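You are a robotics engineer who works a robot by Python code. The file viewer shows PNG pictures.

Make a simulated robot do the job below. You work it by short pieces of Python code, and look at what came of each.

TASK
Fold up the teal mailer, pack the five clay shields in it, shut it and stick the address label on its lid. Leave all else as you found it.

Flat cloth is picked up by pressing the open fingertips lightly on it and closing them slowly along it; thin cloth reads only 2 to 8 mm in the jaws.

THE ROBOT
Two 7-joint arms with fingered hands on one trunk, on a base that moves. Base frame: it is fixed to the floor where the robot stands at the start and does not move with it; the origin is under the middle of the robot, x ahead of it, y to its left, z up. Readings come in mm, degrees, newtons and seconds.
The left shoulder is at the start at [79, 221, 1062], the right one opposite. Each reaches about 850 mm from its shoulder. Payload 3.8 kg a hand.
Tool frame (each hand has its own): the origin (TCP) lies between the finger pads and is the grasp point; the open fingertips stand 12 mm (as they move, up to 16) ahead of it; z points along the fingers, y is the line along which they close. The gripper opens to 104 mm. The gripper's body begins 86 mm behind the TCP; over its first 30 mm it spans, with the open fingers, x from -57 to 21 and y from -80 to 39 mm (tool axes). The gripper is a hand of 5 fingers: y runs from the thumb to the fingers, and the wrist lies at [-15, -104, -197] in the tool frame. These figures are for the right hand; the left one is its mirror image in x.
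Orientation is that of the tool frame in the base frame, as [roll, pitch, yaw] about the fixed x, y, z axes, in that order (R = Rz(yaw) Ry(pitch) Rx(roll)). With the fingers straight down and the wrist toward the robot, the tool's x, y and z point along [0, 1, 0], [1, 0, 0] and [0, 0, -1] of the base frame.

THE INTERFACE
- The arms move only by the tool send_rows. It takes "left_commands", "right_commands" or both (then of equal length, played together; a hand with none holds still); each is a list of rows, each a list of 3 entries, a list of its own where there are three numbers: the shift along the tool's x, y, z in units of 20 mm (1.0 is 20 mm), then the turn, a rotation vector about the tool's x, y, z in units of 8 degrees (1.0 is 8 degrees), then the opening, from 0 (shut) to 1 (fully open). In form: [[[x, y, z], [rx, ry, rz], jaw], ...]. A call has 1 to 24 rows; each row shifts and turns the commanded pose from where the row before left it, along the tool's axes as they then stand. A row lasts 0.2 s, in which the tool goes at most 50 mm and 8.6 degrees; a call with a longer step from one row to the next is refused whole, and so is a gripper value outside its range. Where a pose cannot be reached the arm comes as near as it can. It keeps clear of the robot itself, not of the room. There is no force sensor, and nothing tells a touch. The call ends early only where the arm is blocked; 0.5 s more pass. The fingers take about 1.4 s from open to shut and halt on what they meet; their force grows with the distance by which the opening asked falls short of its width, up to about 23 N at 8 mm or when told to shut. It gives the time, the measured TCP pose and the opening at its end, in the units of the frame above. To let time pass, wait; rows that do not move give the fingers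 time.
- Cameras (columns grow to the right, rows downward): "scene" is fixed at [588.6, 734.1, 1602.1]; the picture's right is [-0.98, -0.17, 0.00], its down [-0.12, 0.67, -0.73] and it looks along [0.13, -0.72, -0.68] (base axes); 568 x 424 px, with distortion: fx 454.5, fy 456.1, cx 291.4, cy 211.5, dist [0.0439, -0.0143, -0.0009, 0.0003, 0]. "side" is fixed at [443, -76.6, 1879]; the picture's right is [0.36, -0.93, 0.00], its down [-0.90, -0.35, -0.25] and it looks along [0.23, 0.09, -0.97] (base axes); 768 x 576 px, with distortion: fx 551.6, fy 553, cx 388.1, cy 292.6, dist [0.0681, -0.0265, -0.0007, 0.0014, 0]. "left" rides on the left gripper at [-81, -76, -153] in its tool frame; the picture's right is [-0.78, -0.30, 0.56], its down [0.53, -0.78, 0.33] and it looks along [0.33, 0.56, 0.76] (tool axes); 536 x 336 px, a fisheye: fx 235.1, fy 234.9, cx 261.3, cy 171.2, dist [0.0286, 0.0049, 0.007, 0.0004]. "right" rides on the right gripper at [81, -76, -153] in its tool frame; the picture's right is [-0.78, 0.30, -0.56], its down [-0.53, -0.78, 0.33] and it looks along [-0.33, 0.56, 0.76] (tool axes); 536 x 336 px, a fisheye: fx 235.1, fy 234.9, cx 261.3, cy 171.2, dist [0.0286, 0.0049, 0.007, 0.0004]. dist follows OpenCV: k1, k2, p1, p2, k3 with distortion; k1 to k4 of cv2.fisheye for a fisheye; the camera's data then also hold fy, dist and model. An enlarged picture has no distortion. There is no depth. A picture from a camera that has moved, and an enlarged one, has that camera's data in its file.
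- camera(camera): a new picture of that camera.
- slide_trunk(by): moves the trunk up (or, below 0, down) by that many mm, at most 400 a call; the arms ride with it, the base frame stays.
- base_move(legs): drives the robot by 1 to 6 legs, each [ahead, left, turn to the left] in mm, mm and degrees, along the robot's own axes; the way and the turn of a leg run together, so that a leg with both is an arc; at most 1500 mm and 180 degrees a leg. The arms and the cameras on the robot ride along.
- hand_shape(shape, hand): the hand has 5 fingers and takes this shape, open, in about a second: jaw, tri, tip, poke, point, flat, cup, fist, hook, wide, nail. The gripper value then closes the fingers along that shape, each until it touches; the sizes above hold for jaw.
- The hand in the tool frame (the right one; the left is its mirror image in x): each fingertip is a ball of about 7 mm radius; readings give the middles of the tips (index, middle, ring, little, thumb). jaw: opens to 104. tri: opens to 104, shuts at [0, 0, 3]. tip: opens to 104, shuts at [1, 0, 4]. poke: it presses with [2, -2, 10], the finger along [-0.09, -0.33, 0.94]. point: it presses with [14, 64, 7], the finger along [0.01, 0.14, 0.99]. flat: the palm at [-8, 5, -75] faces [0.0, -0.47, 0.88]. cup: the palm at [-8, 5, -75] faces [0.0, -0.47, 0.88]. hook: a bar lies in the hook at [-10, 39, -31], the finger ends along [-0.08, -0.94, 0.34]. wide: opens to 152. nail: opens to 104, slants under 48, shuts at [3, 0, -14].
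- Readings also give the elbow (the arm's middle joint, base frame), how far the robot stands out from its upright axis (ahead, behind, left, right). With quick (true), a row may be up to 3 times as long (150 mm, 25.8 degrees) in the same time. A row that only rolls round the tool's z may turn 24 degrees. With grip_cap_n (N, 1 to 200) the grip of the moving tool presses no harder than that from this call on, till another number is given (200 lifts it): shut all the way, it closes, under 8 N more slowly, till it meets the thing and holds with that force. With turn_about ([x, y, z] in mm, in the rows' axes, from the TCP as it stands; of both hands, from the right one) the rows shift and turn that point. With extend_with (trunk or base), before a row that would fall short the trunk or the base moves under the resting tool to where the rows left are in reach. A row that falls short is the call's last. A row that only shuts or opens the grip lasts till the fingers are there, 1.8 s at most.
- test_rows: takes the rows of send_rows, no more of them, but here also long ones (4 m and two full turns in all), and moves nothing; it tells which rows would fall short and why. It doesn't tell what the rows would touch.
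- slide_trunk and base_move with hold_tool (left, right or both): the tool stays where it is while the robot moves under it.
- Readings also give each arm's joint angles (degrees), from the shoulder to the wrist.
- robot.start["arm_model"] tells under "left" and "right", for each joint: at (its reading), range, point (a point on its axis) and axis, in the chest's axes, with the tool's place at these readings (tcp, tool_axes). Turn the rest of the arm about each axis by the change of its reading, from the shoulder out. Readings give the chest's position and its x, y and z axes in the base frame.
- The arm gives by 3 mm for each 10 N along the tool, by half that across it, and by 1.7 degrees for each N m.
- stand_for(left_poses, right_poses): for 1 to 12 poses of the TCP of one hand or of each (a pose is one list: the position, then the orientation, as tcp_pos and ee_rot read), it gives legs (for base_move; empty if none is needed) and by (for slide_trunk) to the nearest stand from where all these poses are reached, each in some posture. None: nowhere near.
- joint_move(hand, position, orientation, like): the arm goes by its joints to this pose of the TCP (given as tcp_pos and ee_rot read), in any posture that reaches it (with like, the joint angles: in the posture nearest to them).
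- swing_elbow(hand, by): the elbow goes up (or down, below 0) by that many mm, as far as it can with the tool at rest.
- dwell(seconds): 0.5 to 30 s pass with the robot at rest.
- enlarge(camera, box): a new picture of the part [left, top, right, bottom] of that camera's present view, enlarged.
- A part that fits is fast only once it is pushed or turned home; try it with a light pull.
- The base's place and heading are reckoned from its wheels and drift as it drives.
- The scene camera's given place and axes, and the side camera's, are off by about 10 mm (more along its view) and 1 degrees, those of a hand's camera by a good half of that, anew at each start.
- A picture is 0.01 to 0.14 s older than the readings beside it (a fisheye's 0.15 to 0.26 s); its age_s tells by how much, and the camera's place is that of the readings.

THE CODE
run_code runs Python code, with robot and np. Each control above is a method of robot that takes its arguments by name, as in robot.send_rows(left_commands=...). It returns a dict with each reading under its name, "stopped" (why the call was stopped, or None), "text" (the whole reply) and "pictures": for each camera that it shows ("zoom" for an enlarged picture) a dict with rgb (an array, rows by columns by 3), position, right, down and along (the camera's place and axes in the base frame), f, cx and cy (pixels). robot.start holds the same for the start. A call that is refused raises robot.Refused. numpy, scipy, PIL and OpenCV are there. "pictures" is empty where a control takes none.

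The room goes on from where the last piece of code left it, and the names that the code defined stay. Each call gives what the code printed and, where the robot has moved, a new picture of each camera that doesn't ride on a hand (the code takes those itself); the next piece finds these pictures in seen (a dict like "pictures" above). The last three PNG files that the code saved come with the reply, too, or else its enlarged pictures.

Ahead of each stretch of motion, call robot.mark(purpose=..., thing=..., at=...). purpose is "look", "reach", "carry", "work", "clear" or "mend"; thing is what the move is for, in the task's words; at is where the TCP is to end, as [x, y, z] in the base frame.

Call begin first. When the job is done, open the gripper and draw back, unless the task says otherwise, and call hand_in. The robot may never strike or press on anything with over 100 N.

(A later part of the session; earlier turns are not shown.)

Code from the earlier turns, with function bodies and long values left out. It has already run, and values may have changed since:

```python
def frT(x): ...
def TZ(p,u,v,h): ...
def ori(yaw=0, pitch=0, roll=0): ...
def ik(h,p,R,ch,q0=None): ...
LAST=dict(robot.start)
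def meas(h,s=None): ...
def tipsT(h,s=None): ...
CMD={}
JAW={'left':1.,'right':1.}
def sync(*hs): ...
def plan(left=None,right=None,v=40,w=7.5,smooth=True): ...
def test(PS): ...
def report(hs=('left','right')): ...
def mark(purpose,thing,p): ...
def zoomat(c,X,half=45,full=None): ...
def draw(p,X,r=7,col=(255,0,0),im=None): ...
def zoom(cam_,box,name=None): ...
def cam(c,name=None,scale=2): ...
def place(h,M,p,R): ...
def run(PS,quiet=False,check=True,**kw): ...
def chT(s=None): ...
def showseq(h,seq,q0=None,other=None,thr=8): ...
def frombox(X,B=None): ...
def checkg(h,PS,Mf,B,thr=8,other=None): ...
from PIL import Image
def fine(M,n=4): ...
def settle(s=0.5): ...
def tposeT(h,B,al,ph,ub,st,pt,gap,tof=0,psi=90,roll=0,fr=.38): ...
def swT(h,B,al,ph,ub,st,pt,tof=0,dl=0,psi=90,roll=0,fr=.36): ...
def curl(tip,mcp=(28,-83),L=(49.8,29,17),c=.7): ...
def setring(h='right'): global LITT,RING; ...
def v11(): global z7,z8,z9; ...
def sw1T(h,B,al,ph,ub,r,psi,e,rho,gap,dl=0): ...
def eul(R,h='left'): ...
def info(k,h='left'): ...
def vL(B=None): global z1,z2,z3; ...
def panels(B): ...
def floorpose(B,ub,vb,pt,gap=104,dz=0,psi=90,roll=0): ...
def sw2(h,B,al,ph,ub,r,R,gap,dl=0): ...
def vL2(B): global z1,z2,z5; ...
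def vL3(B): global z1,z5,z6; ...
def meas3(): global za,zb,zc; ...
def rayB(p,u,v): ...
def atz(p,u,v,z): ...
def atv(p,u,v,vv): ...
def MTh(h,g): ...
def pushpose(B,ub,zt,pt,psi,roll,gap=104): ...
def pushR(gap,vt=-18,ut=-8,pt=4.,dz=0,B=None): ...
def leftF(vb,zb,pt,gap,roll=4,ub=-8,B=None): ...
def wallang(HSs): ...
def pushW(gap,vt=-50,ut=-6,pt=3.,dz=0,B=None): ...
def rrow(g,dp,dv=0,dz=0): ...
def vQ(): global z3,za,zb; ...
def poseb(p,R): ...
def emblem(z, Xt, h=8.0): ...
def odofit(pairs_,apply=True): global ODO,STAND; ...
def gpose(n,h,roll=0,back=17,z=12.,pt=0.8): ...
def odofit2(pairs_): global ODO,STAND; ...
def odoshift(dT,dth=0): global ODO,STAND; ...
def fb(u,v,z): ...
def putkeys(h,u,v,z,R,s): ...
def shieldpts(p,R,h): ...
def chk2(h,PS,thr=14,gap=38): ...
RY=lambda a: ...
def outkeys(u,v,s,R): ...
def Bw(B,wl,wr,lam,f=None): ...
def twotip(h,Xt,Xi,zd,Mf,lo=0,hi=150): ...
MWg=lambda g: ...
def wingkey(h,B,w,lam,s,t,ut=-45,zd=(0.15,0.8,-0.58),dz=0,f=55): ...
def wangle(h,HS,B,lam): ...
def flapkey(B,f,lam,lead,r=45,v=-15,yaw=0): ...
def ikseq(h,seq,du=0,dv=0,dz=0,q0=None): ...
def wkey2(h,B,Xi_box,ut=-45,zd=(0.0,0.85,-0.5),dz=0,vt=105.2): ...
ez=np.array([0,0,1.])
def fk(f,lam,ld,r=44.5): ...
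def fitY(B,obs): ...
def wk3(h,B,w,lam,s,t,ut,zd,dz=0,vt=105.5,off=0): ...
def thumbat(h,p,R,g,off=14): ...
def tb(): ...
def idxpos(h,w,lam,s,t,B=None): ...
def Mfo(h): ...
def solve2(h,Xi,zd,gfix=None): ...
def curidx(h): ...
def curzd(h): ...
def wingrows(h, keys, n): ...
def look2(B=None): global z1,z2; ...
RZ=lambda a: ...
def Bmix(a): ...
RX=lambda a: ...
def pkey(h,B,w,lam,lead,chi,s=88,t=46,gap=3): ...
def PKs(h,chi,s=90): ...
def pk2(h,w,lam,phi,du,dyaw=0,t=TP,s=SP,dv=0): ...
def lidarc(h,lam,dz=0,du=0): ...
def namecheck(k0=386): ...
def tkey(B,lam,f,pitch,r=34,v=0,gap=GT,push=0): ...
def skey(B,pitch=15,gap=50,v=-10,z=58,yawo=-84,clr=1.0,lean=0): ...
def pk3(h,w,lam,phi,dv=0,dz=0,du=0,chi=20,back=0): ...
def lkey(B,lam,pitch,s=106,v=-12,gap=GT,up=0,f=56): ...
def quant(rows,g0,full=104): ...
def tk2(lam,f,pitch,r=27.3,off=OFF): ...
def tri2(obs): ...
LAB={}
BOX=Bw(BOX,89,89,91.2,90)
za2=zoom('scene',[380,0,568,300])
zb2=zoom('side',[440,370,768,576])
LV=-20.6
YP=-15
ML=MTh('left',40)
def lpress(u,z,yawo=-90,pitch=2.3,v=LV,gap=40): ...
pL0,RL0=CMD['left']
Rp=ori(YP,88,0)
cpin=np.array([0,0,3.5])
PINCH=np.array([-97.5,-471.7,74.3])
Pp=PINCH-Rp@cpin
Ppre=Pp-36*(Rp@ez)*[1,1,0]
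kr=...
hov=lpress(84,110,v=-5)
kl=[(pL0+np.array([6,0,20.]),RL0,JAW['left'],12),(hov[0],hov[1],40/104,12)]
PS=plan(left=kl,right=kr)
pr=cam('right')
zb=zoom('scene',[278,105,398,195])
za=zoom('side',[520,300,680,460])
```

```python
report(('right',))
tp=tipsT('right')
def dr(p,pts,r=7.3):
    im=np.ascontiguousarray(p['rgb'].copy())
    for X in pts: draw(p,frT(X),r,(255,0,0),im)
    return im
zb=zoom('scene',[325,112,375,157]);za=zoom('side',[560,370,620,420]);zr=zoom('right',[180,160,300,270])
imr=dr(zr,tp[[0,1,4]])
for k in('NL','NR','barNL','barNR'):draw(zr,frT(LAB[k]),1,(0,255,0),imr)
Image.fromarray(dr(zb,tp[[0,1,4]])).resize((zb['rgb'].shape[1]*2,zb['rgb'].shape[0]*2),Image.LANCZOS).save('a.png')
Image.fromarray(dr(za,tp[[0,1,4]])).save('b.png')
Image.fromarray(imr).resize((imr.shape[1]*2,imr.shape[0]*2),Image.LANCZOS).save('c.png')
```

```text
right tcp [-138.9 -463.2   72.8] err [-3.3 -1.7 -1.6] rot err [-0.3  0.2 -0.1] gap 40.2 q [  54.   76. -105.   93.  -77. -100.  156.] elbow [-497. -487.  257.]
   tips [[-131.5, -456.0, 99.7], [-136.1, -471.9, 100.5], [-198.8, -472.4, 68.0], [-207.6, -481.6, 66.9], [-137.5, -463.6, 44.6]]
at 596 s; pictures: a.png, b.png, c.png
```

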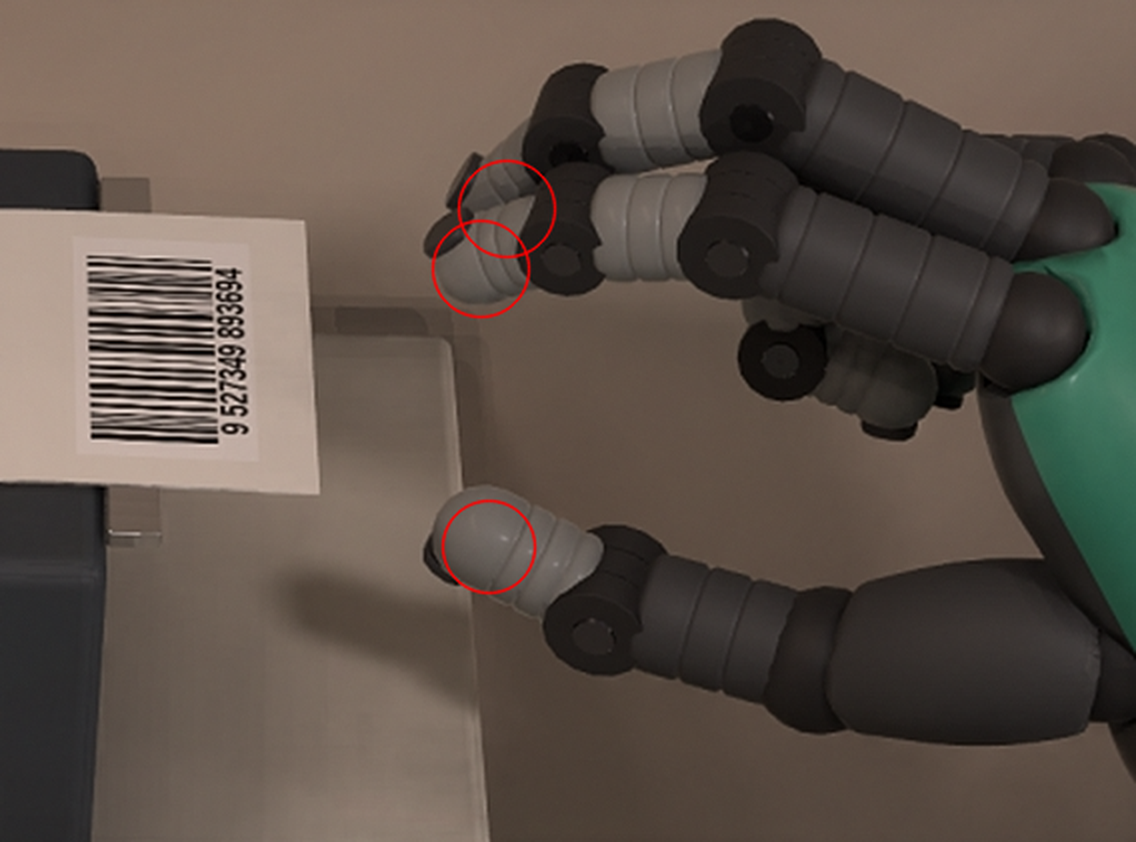

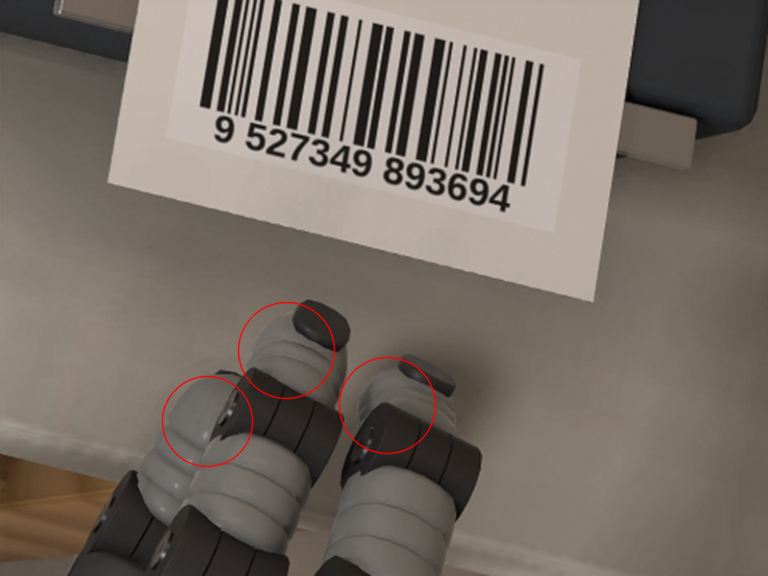

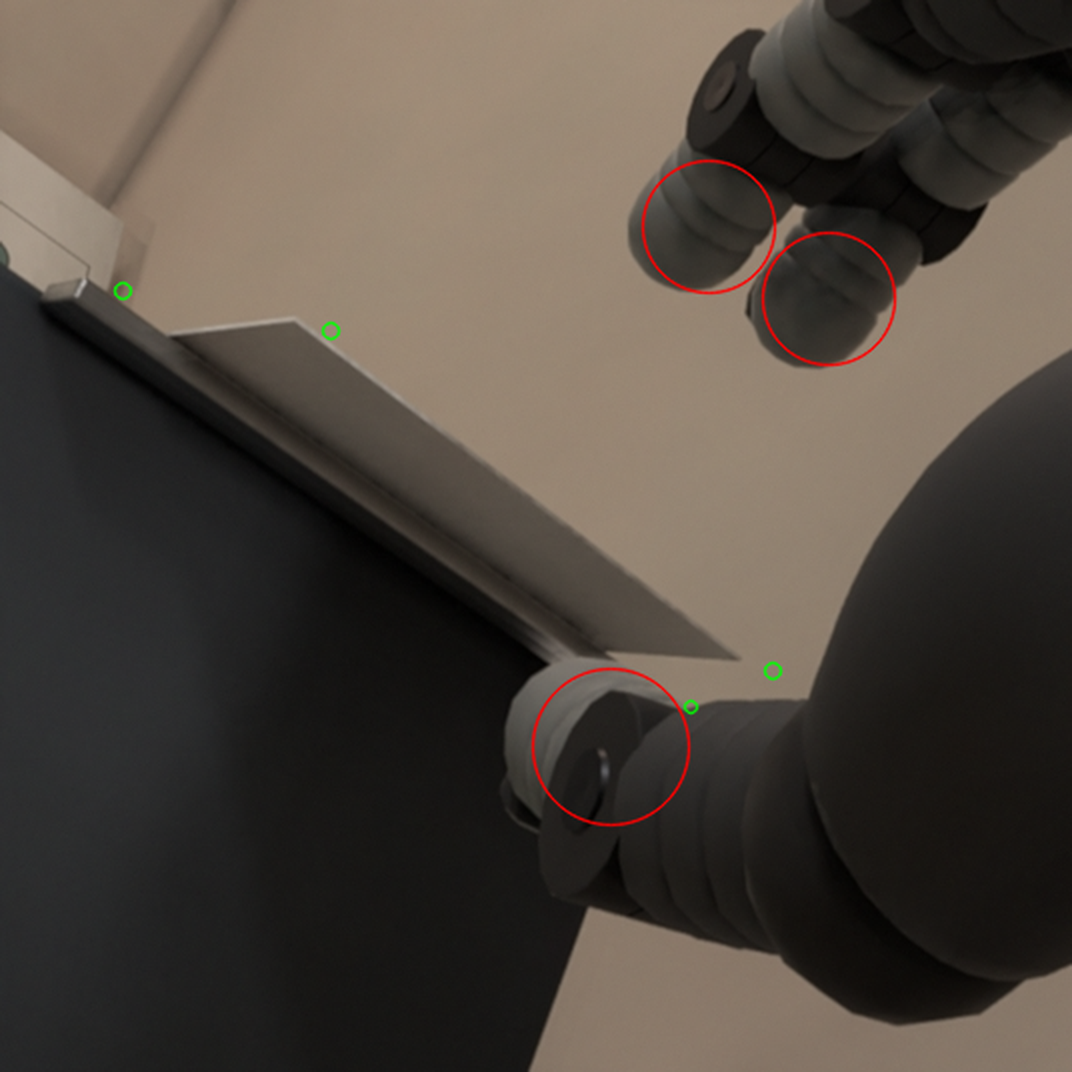

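```python
sync('right')
Pp=np.array([-101.2,-469.0,73.6])
mark('reach','address label',Pp)
PS=plan(right=[(Pp,Rp,18/104,12)]);print(len(PS['right']),[round(j*104,1) for p,R,j in PS['right']])
PS['right']=quant(PS['right'],JAW['right'])
run(PS,grip_cap_n=12)
p,R=meas('right');e=p-Pp;print('e',e)
if np.abs(e).max()<2.0:
    run({'right':[(Pp,Rp,0.0)]},grip_cap_n=12)
    settle()
zb=zoom('scene',[290,108,370,168]);Image.fromarray(zb['rgb']).resize((zb['rgb'].shape[1]*2,zb['rgb'].shape[0]*2),Image.LANCZOS).save('a.png')
zr=zoom('right',[180,160,300,270]);Image.fromarray(zr['rgb']).resize((zr['rgb'].shape[1]*2,zr['rgb'].shape[0]*2),Image.LANCZOS).save('b.png')
za=zoom('side',[520,300,680,430]);Image.fromarray(za['rgb']).resize((za['rgb'].shape[1]*2,za['rgb'].shape[0]*2),Image.LANCZOS).save('c.png')
```

```text
5 [36.7, 31.3, 25.9, 20.4, 18.0]
right tcp [-101.1 -467.6   73.8] err [0.1 1.4 0.2] rot err [ 0.2 -0.3 -0.1] gap 22.9 q [  55.   72. -102.   87.  -75.  -96.  158.] elbow [-479. -482.  247.]
   tips [[-95.2, -459.7, 89.8], [-100.0, -477.3, 89.4], [-162.2, -477.1, 68.7], [-170.5, -486.8, 67.4], [-99.9, -467.9, 56.0]]
e [0.1 1.4 0.2]
right tcp [-100.3 -467.7   73.9] err [0.9 1.3 0.3] rot err [ 0.2 -0.4  0. ] gap 0.0 q [  55.   72. -102.   87.  -75.  -96.  158.] elbow [-482. -479.  246.]
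   tips [[-92.5, -460.3, 78.5], [-98.6, -477.1, 79.1], [-162.1, -477.5, 68.3], [-171.7, -486.3, 67.7], [-97.6, -468.6, 66.9]]
at 599 s; pictures: scene, side, a.png, b.png, c.png
```

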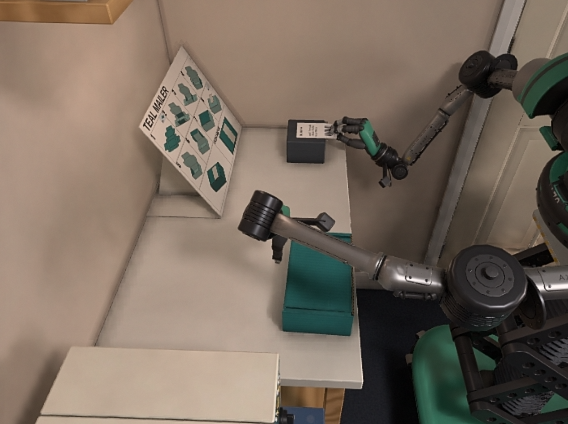

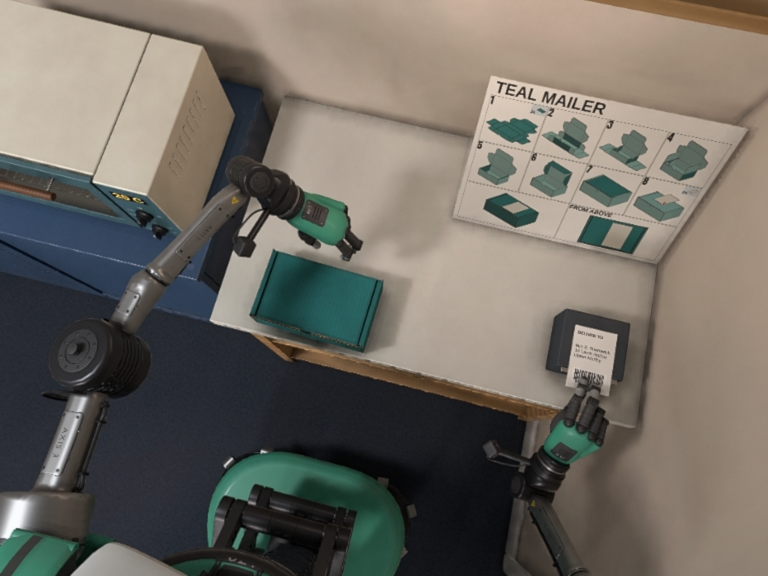

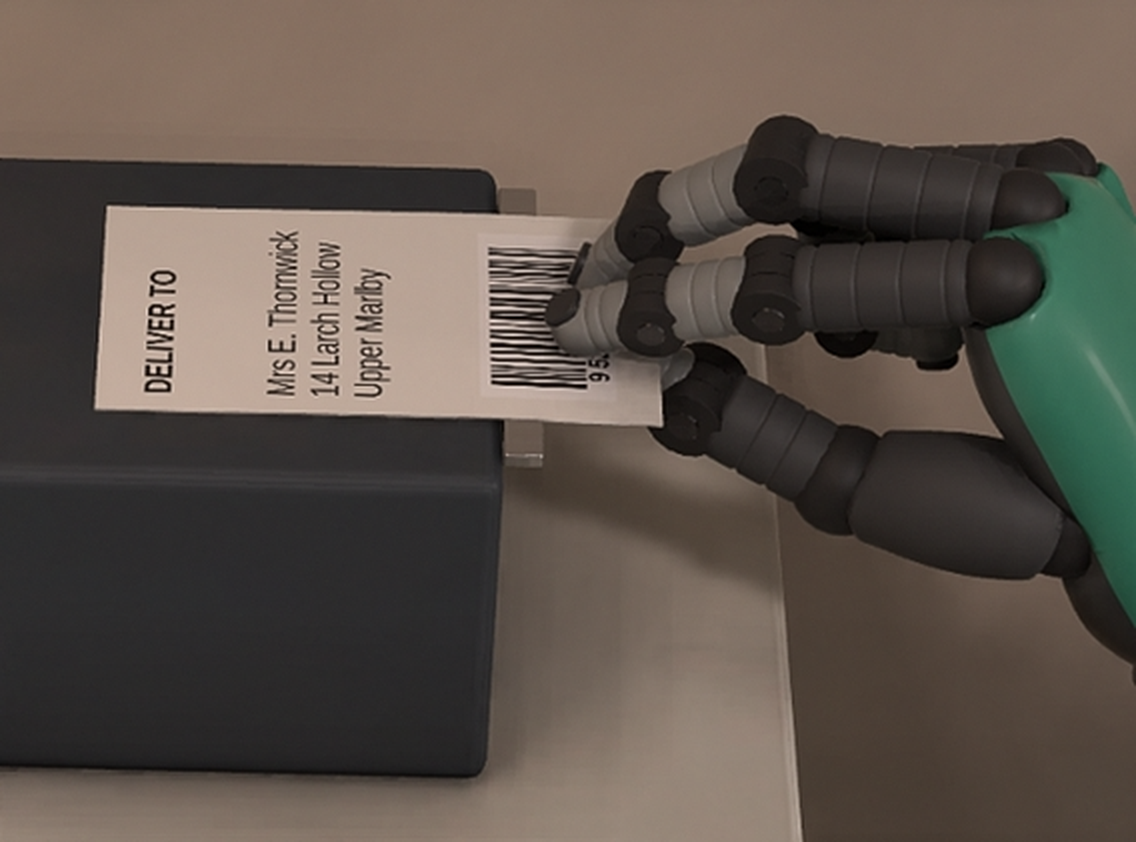

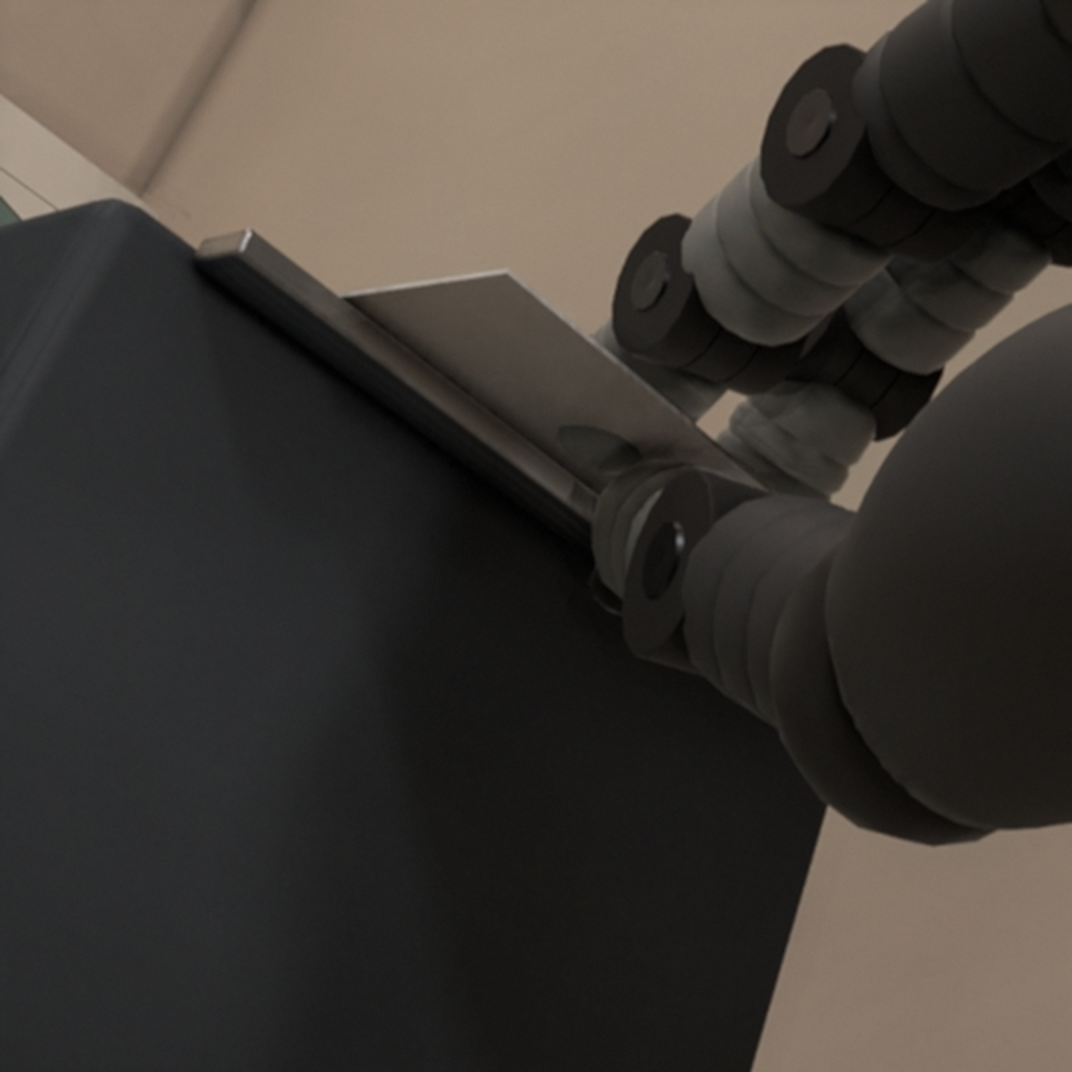

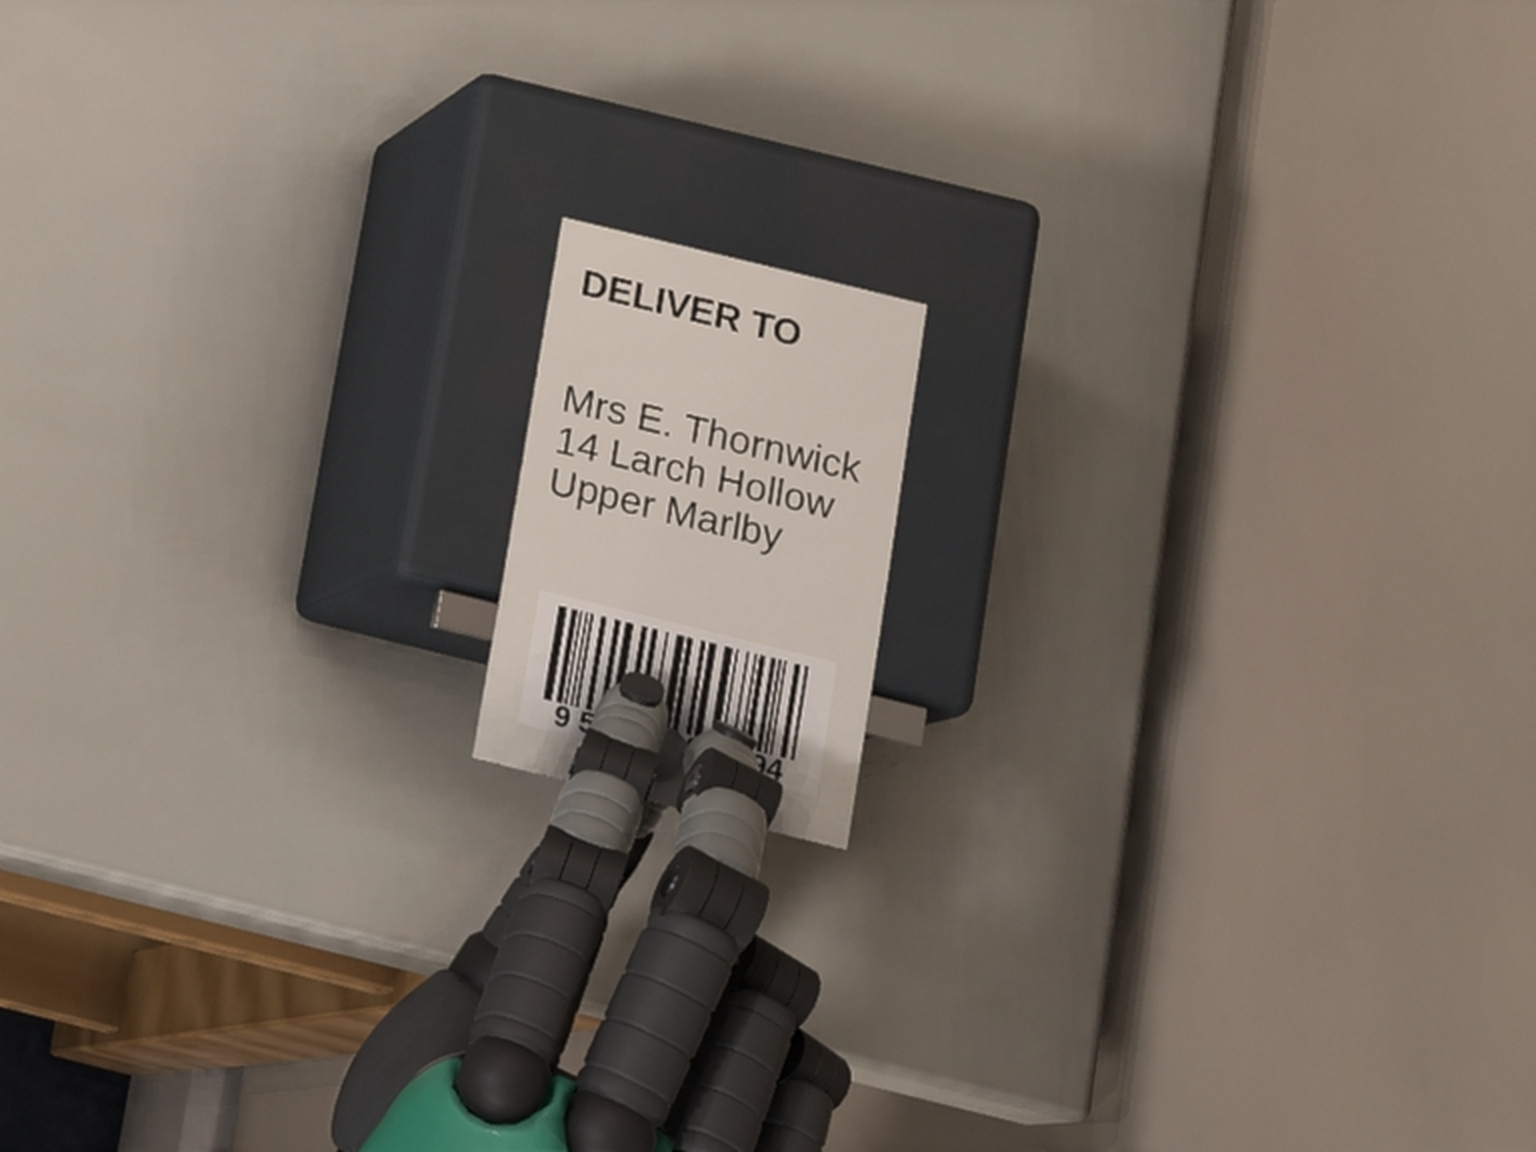

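```python
P1=Pp+np.array([-12,0,16.])
mark('carry','address label',P1)
run(plan(right=[(P1,Rp,0.0,5)]))
zb=zoom('scene',[290,103,370,163]);Image.fromarray(zb['rgb']).resize((zb['rgb'].shape[1]*2,zb['rgb'].shape[0]*2),Image.LANCZOS).save('a.png')
zr=zoom('right',[160,150,300,280]);Image.fromarray(zr['rgb']).resize((zr['rgb'].shape[1]*2,zr['rgb'].shape[0]*2),Image.LANCZOS).save('b.png')
za=zoom('side',[520,300,680,430]);Image.fromarray(za['rgb']).resize((za['rgb'].shape[1]*2,za['rgb'].shape[0]*2),Image.LANCZOS).save('c.png')
```

```text
right tcp [-111.9 -468.4   90.2] err [1.3 0.6 0.6] rot err [ 0.2 -0.3 -0.1] gap 0.0 q [  56.   76. -102.   92.  -76.  -95.  157.] elbow [-492. -488.  261.]
   tips [[-105.3, -460.0, 93.8], [-110.7, -479.3, 95.1], [-181.2, -476.1, 87.3], [-189.1, -484.9, 85.9], [-109.2, -468.9, 84.0]]
at 601 s; pictures: scene, side, a.png, b.png, c.png
```

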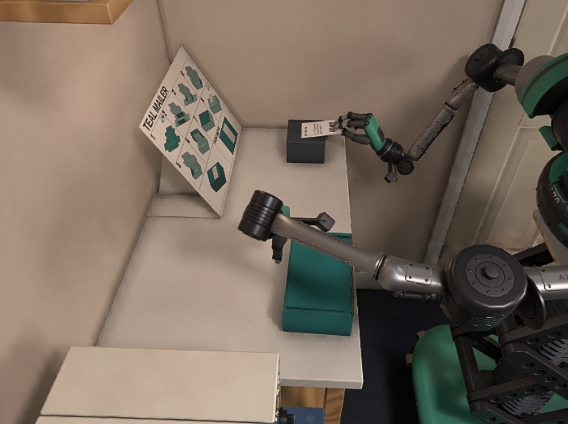

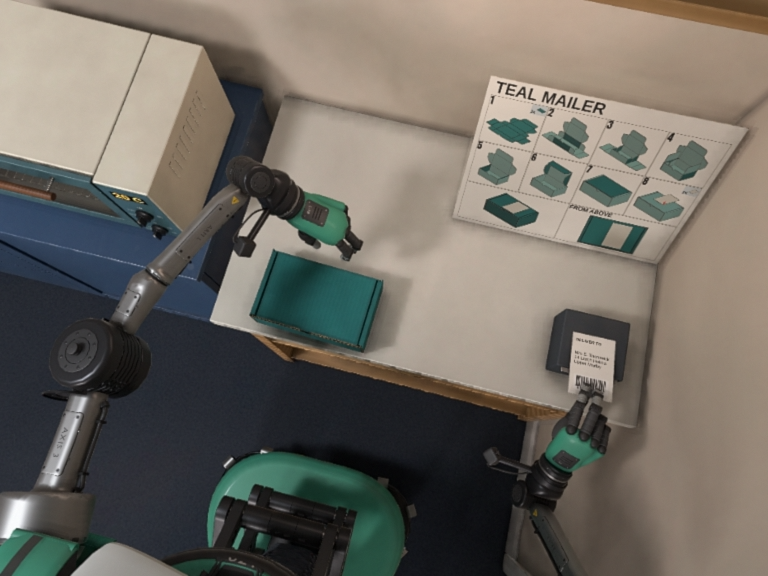

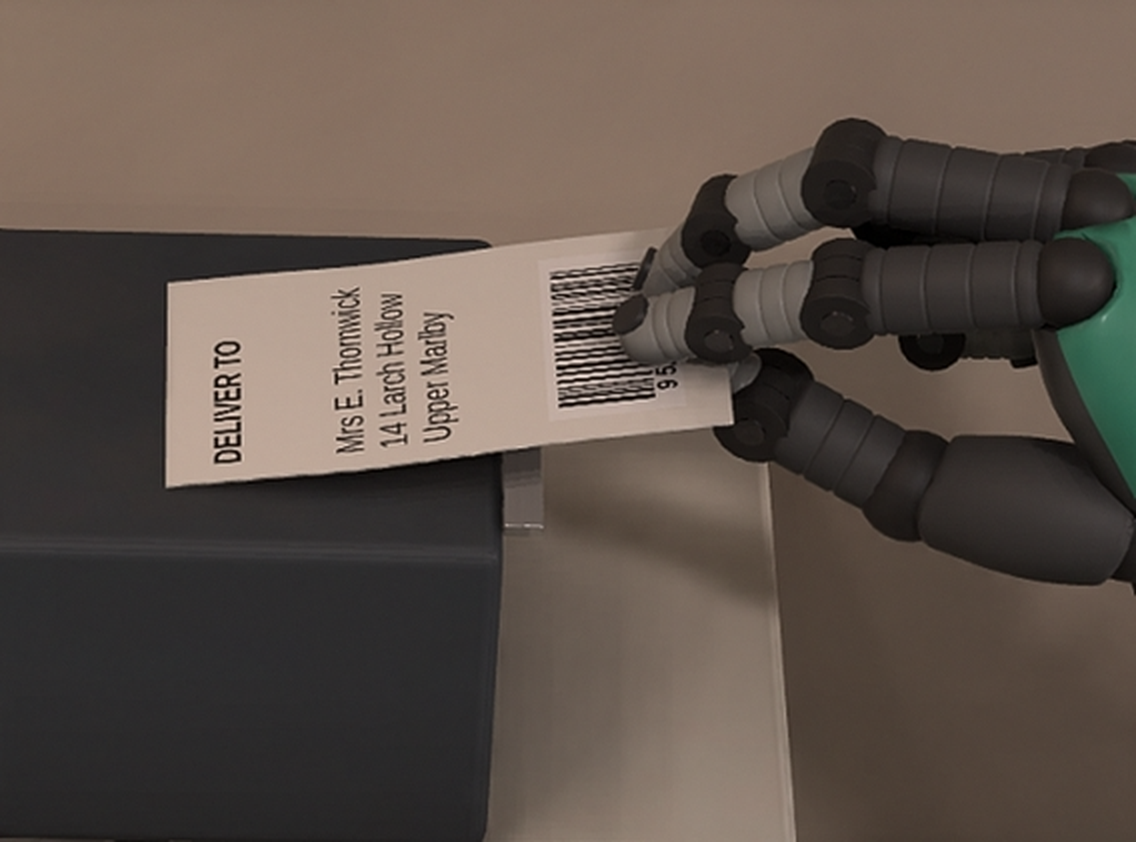

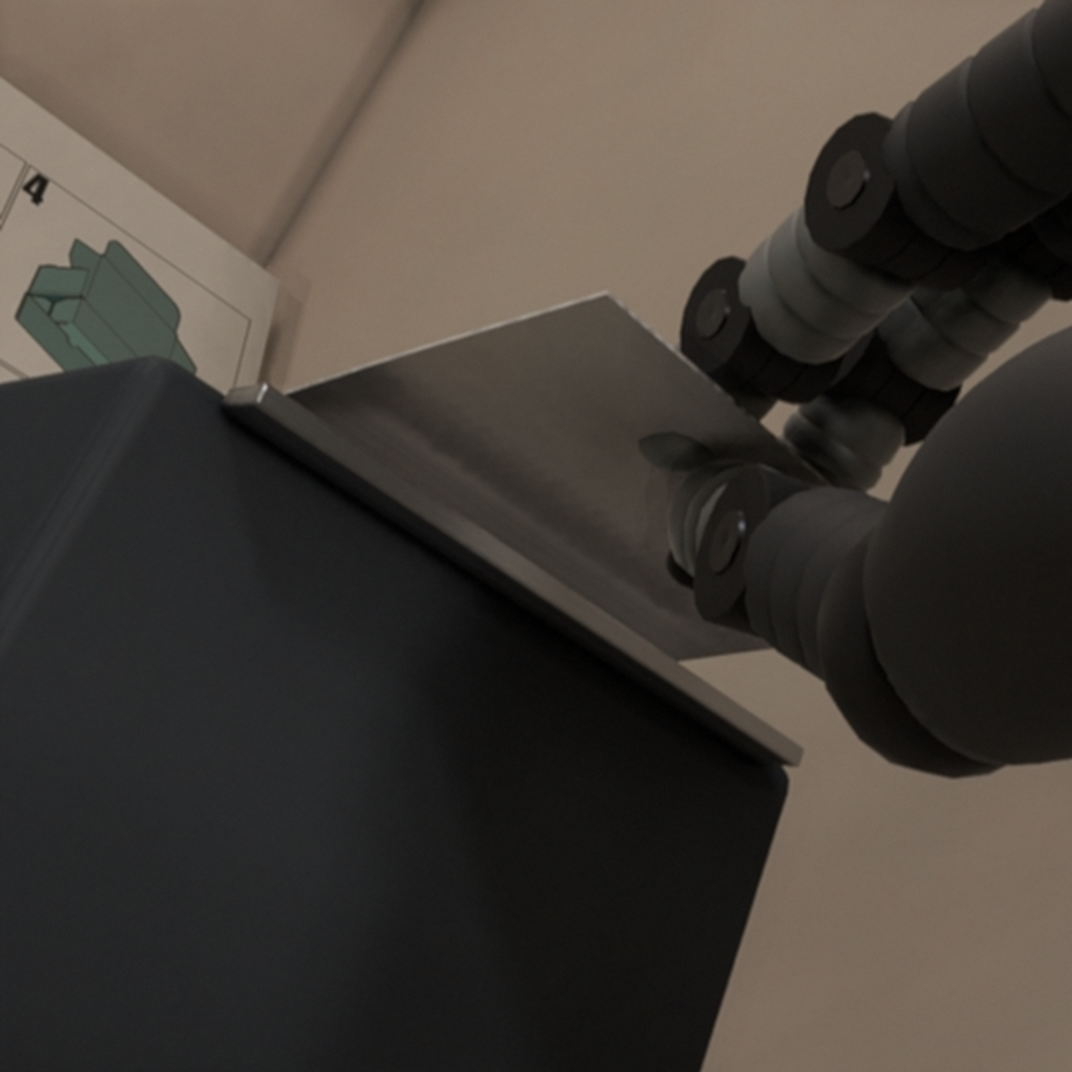

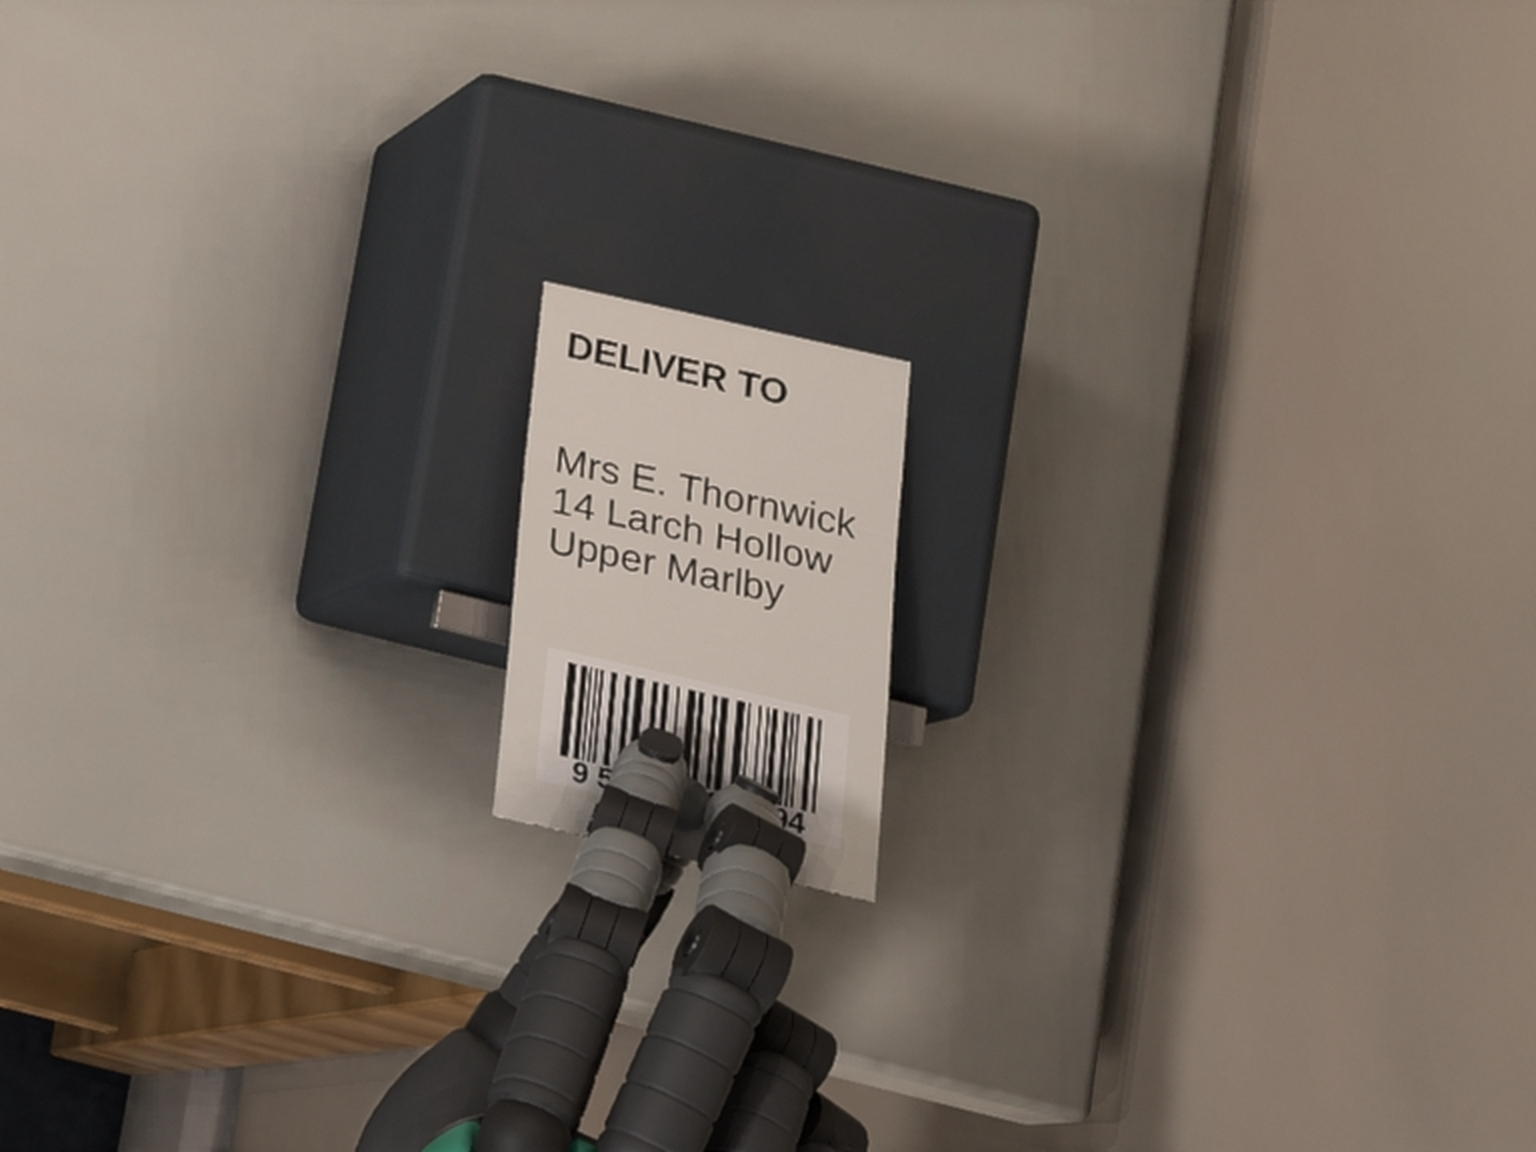

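```python
Rc=RZ(BOX['yaw'])@Rp
keys=[(np.array([-118,-462,128.]),Rp,0.0,18),(np.array([-112,-380,142.]),Rp,0.0,32),(np.array([-108,-235,140.]),Rc,0.0,35)]
PS=plan(right=keys);test(PS)
mark('carry','address label',keys[-1][0])
run(PS)
zb=zoomat('scene',frT(keys[-1][0]+[40,0,-15]),half=42);Image.fromarray(zb['rgb']).resize((zb['rgb'].shape[1]*2,zb['rgb'].shape[0]*2),Image.LANCZOS).save('a.png')
pr=cam('right');Image.fromarray(pr['rgb']).resize((1072,672),Image.LANCZOS).save('b.png')
za=zoomat('side',frT(keys[-1][0]+[40,0,-15]),half=55);Image.fromarray(za['rgb']).resize((za['rgb'].shape[1]*2,za['rgb'].shape[0]*2),Image.LANCZOS).save('c.png')
```

```text
right 10 rows: every row is in reach
right fingertips at the last pose, as now bent (base frame): [[630.0, -150.0, 946.0], [627.0, -170.0, 947.0], [556.0, -172.0, 939.0], [549.0, -183.0, 938.0], [626.0, -159.0, 936.0]]
right tcp [-106.8 -231.7  144.7] err [1.2 3.3 4.7] rot err [ 0.4 -0.2  0.1] gap 0.0 q [  59.   58. -100.  115.  -75. -103.  115.] elbow [-425. -446.  214.]
   tips [[-100.3, -223.1, 146.1], [-106.7, -241.0, 148.5], [-178.2, -236.9, 142.4], [-184.6, -245.5, 140.5], [-104.9, -232.1, 137.7]]
at 603 s; pictures: scene, side, a.png, b.png, c.png
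```

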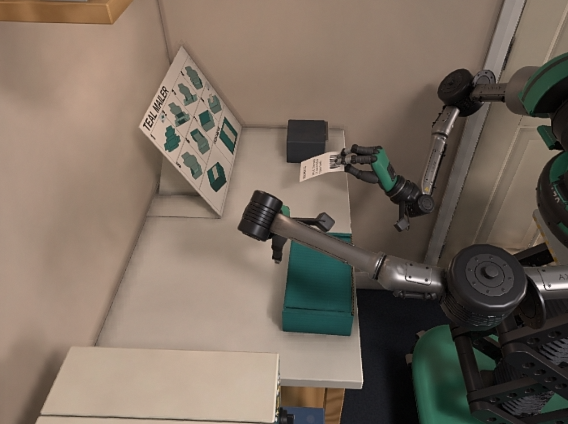

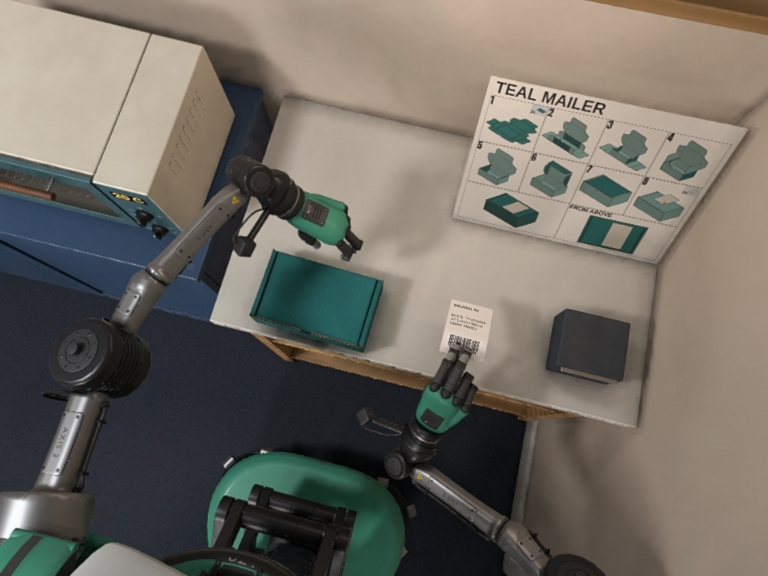

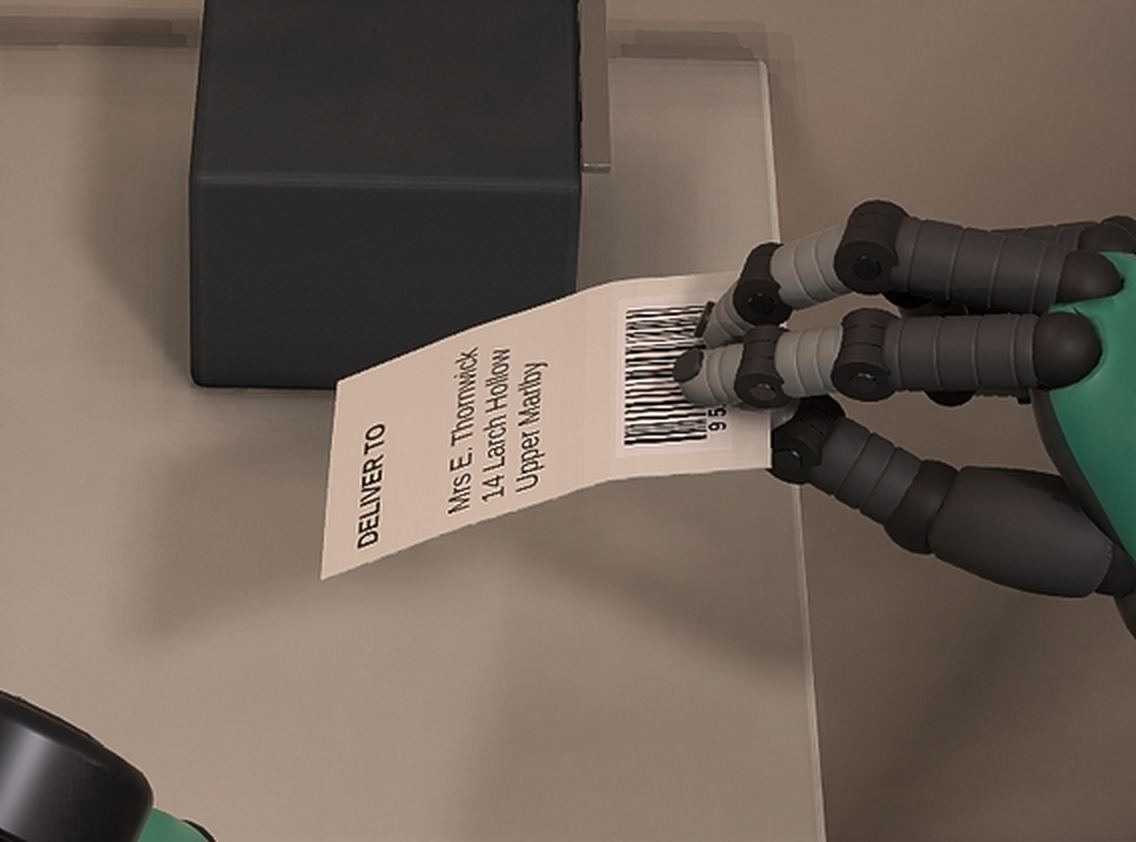

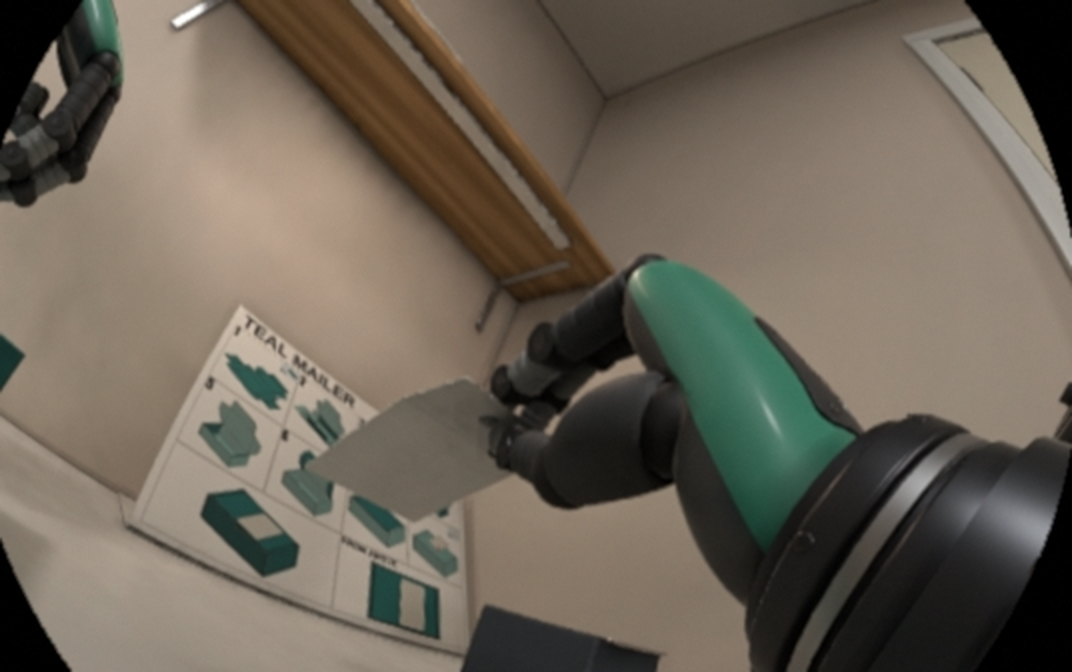

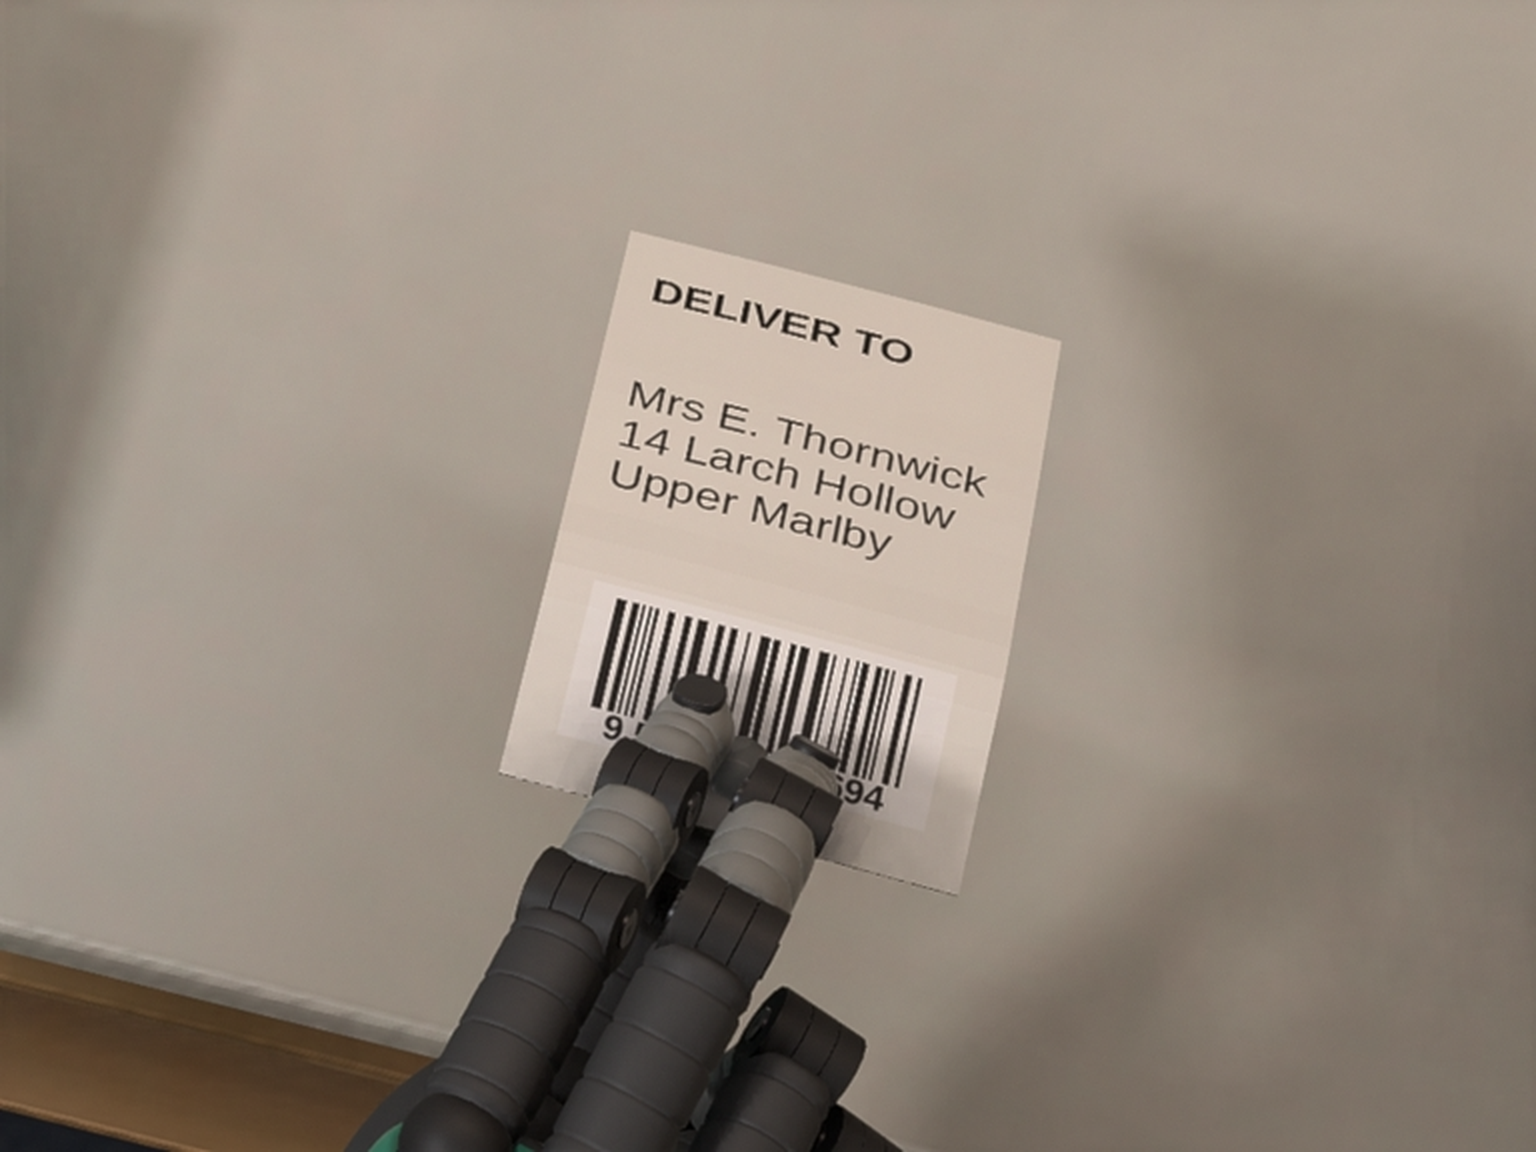

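```python
pairs={'FL':((631,231),(321,579)),'FR':((1061,341),(338,381)),'NL':((499,772),(771,467)),'B1L':((560,547),(595,484)),'B1R':((1009,663),(597,286))}
LB={}
for k,(a_,b_) in pairs.items():
    X,r_=tri2([(za,a_[0]/2-.25,a_[1]/2-.25),(zb,b_[0]/2-.25,b_[1]/2-.25)]);LB[k]=X;print(k,X.round(1),r_)
print('NR',TZ(za,959/2-.25,895/2-.25,LB['NL'][2]+LB['B1R'][2]-LB['B1L'][2]))
p,R=meas('right');print(p,tipsT('right')[[0,1,4]])
e=LB['FL']-LB['FR'];print('far edge yaw',np.degrees(np.arctan2(-e[0],e[1])),'roll',np.degrees(np.arctan2(e[2],e[1])))
z1=zoom('side',[215,205,435,370]);Image.fromarray(z1['rgb']).resize((1536,1152),Image.LANCZOS).save('c.png')
z2=zoom('scene',[260,215,380,345]);Image.fromarray(z2['rgb']).resize((z2['rgb'].shape[1]*2,z2['rgb'].shape[0]*2),Image.LANCZOS).save('b.png')
```

```text
FL [  -9.6 -200.8  102.3] [0.3, 0.3]
FR [ -11.5 -276.7  105. ] [0.2, 0.2]
NL [-114.3 -196.2  143.2] [0.2, 0.2]
B1L [ -73.9 -198.5  135.1] [0.3, 0.3]
B1R [ -75.4 -274.1  137.9] [0.5, 0.5]
NR [-116.6 -272.3  146.1]
[-106.8 -231.7  144.7] [[-100.3 -223.1  146.1]
 [-106.7 -241.   148.5]
 [-104.9 -232.1  137.7]]
far edge yaw -1.4618787693847746 roll -2.07761418709061
at 603 s; pictures: c.png, b.png
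```

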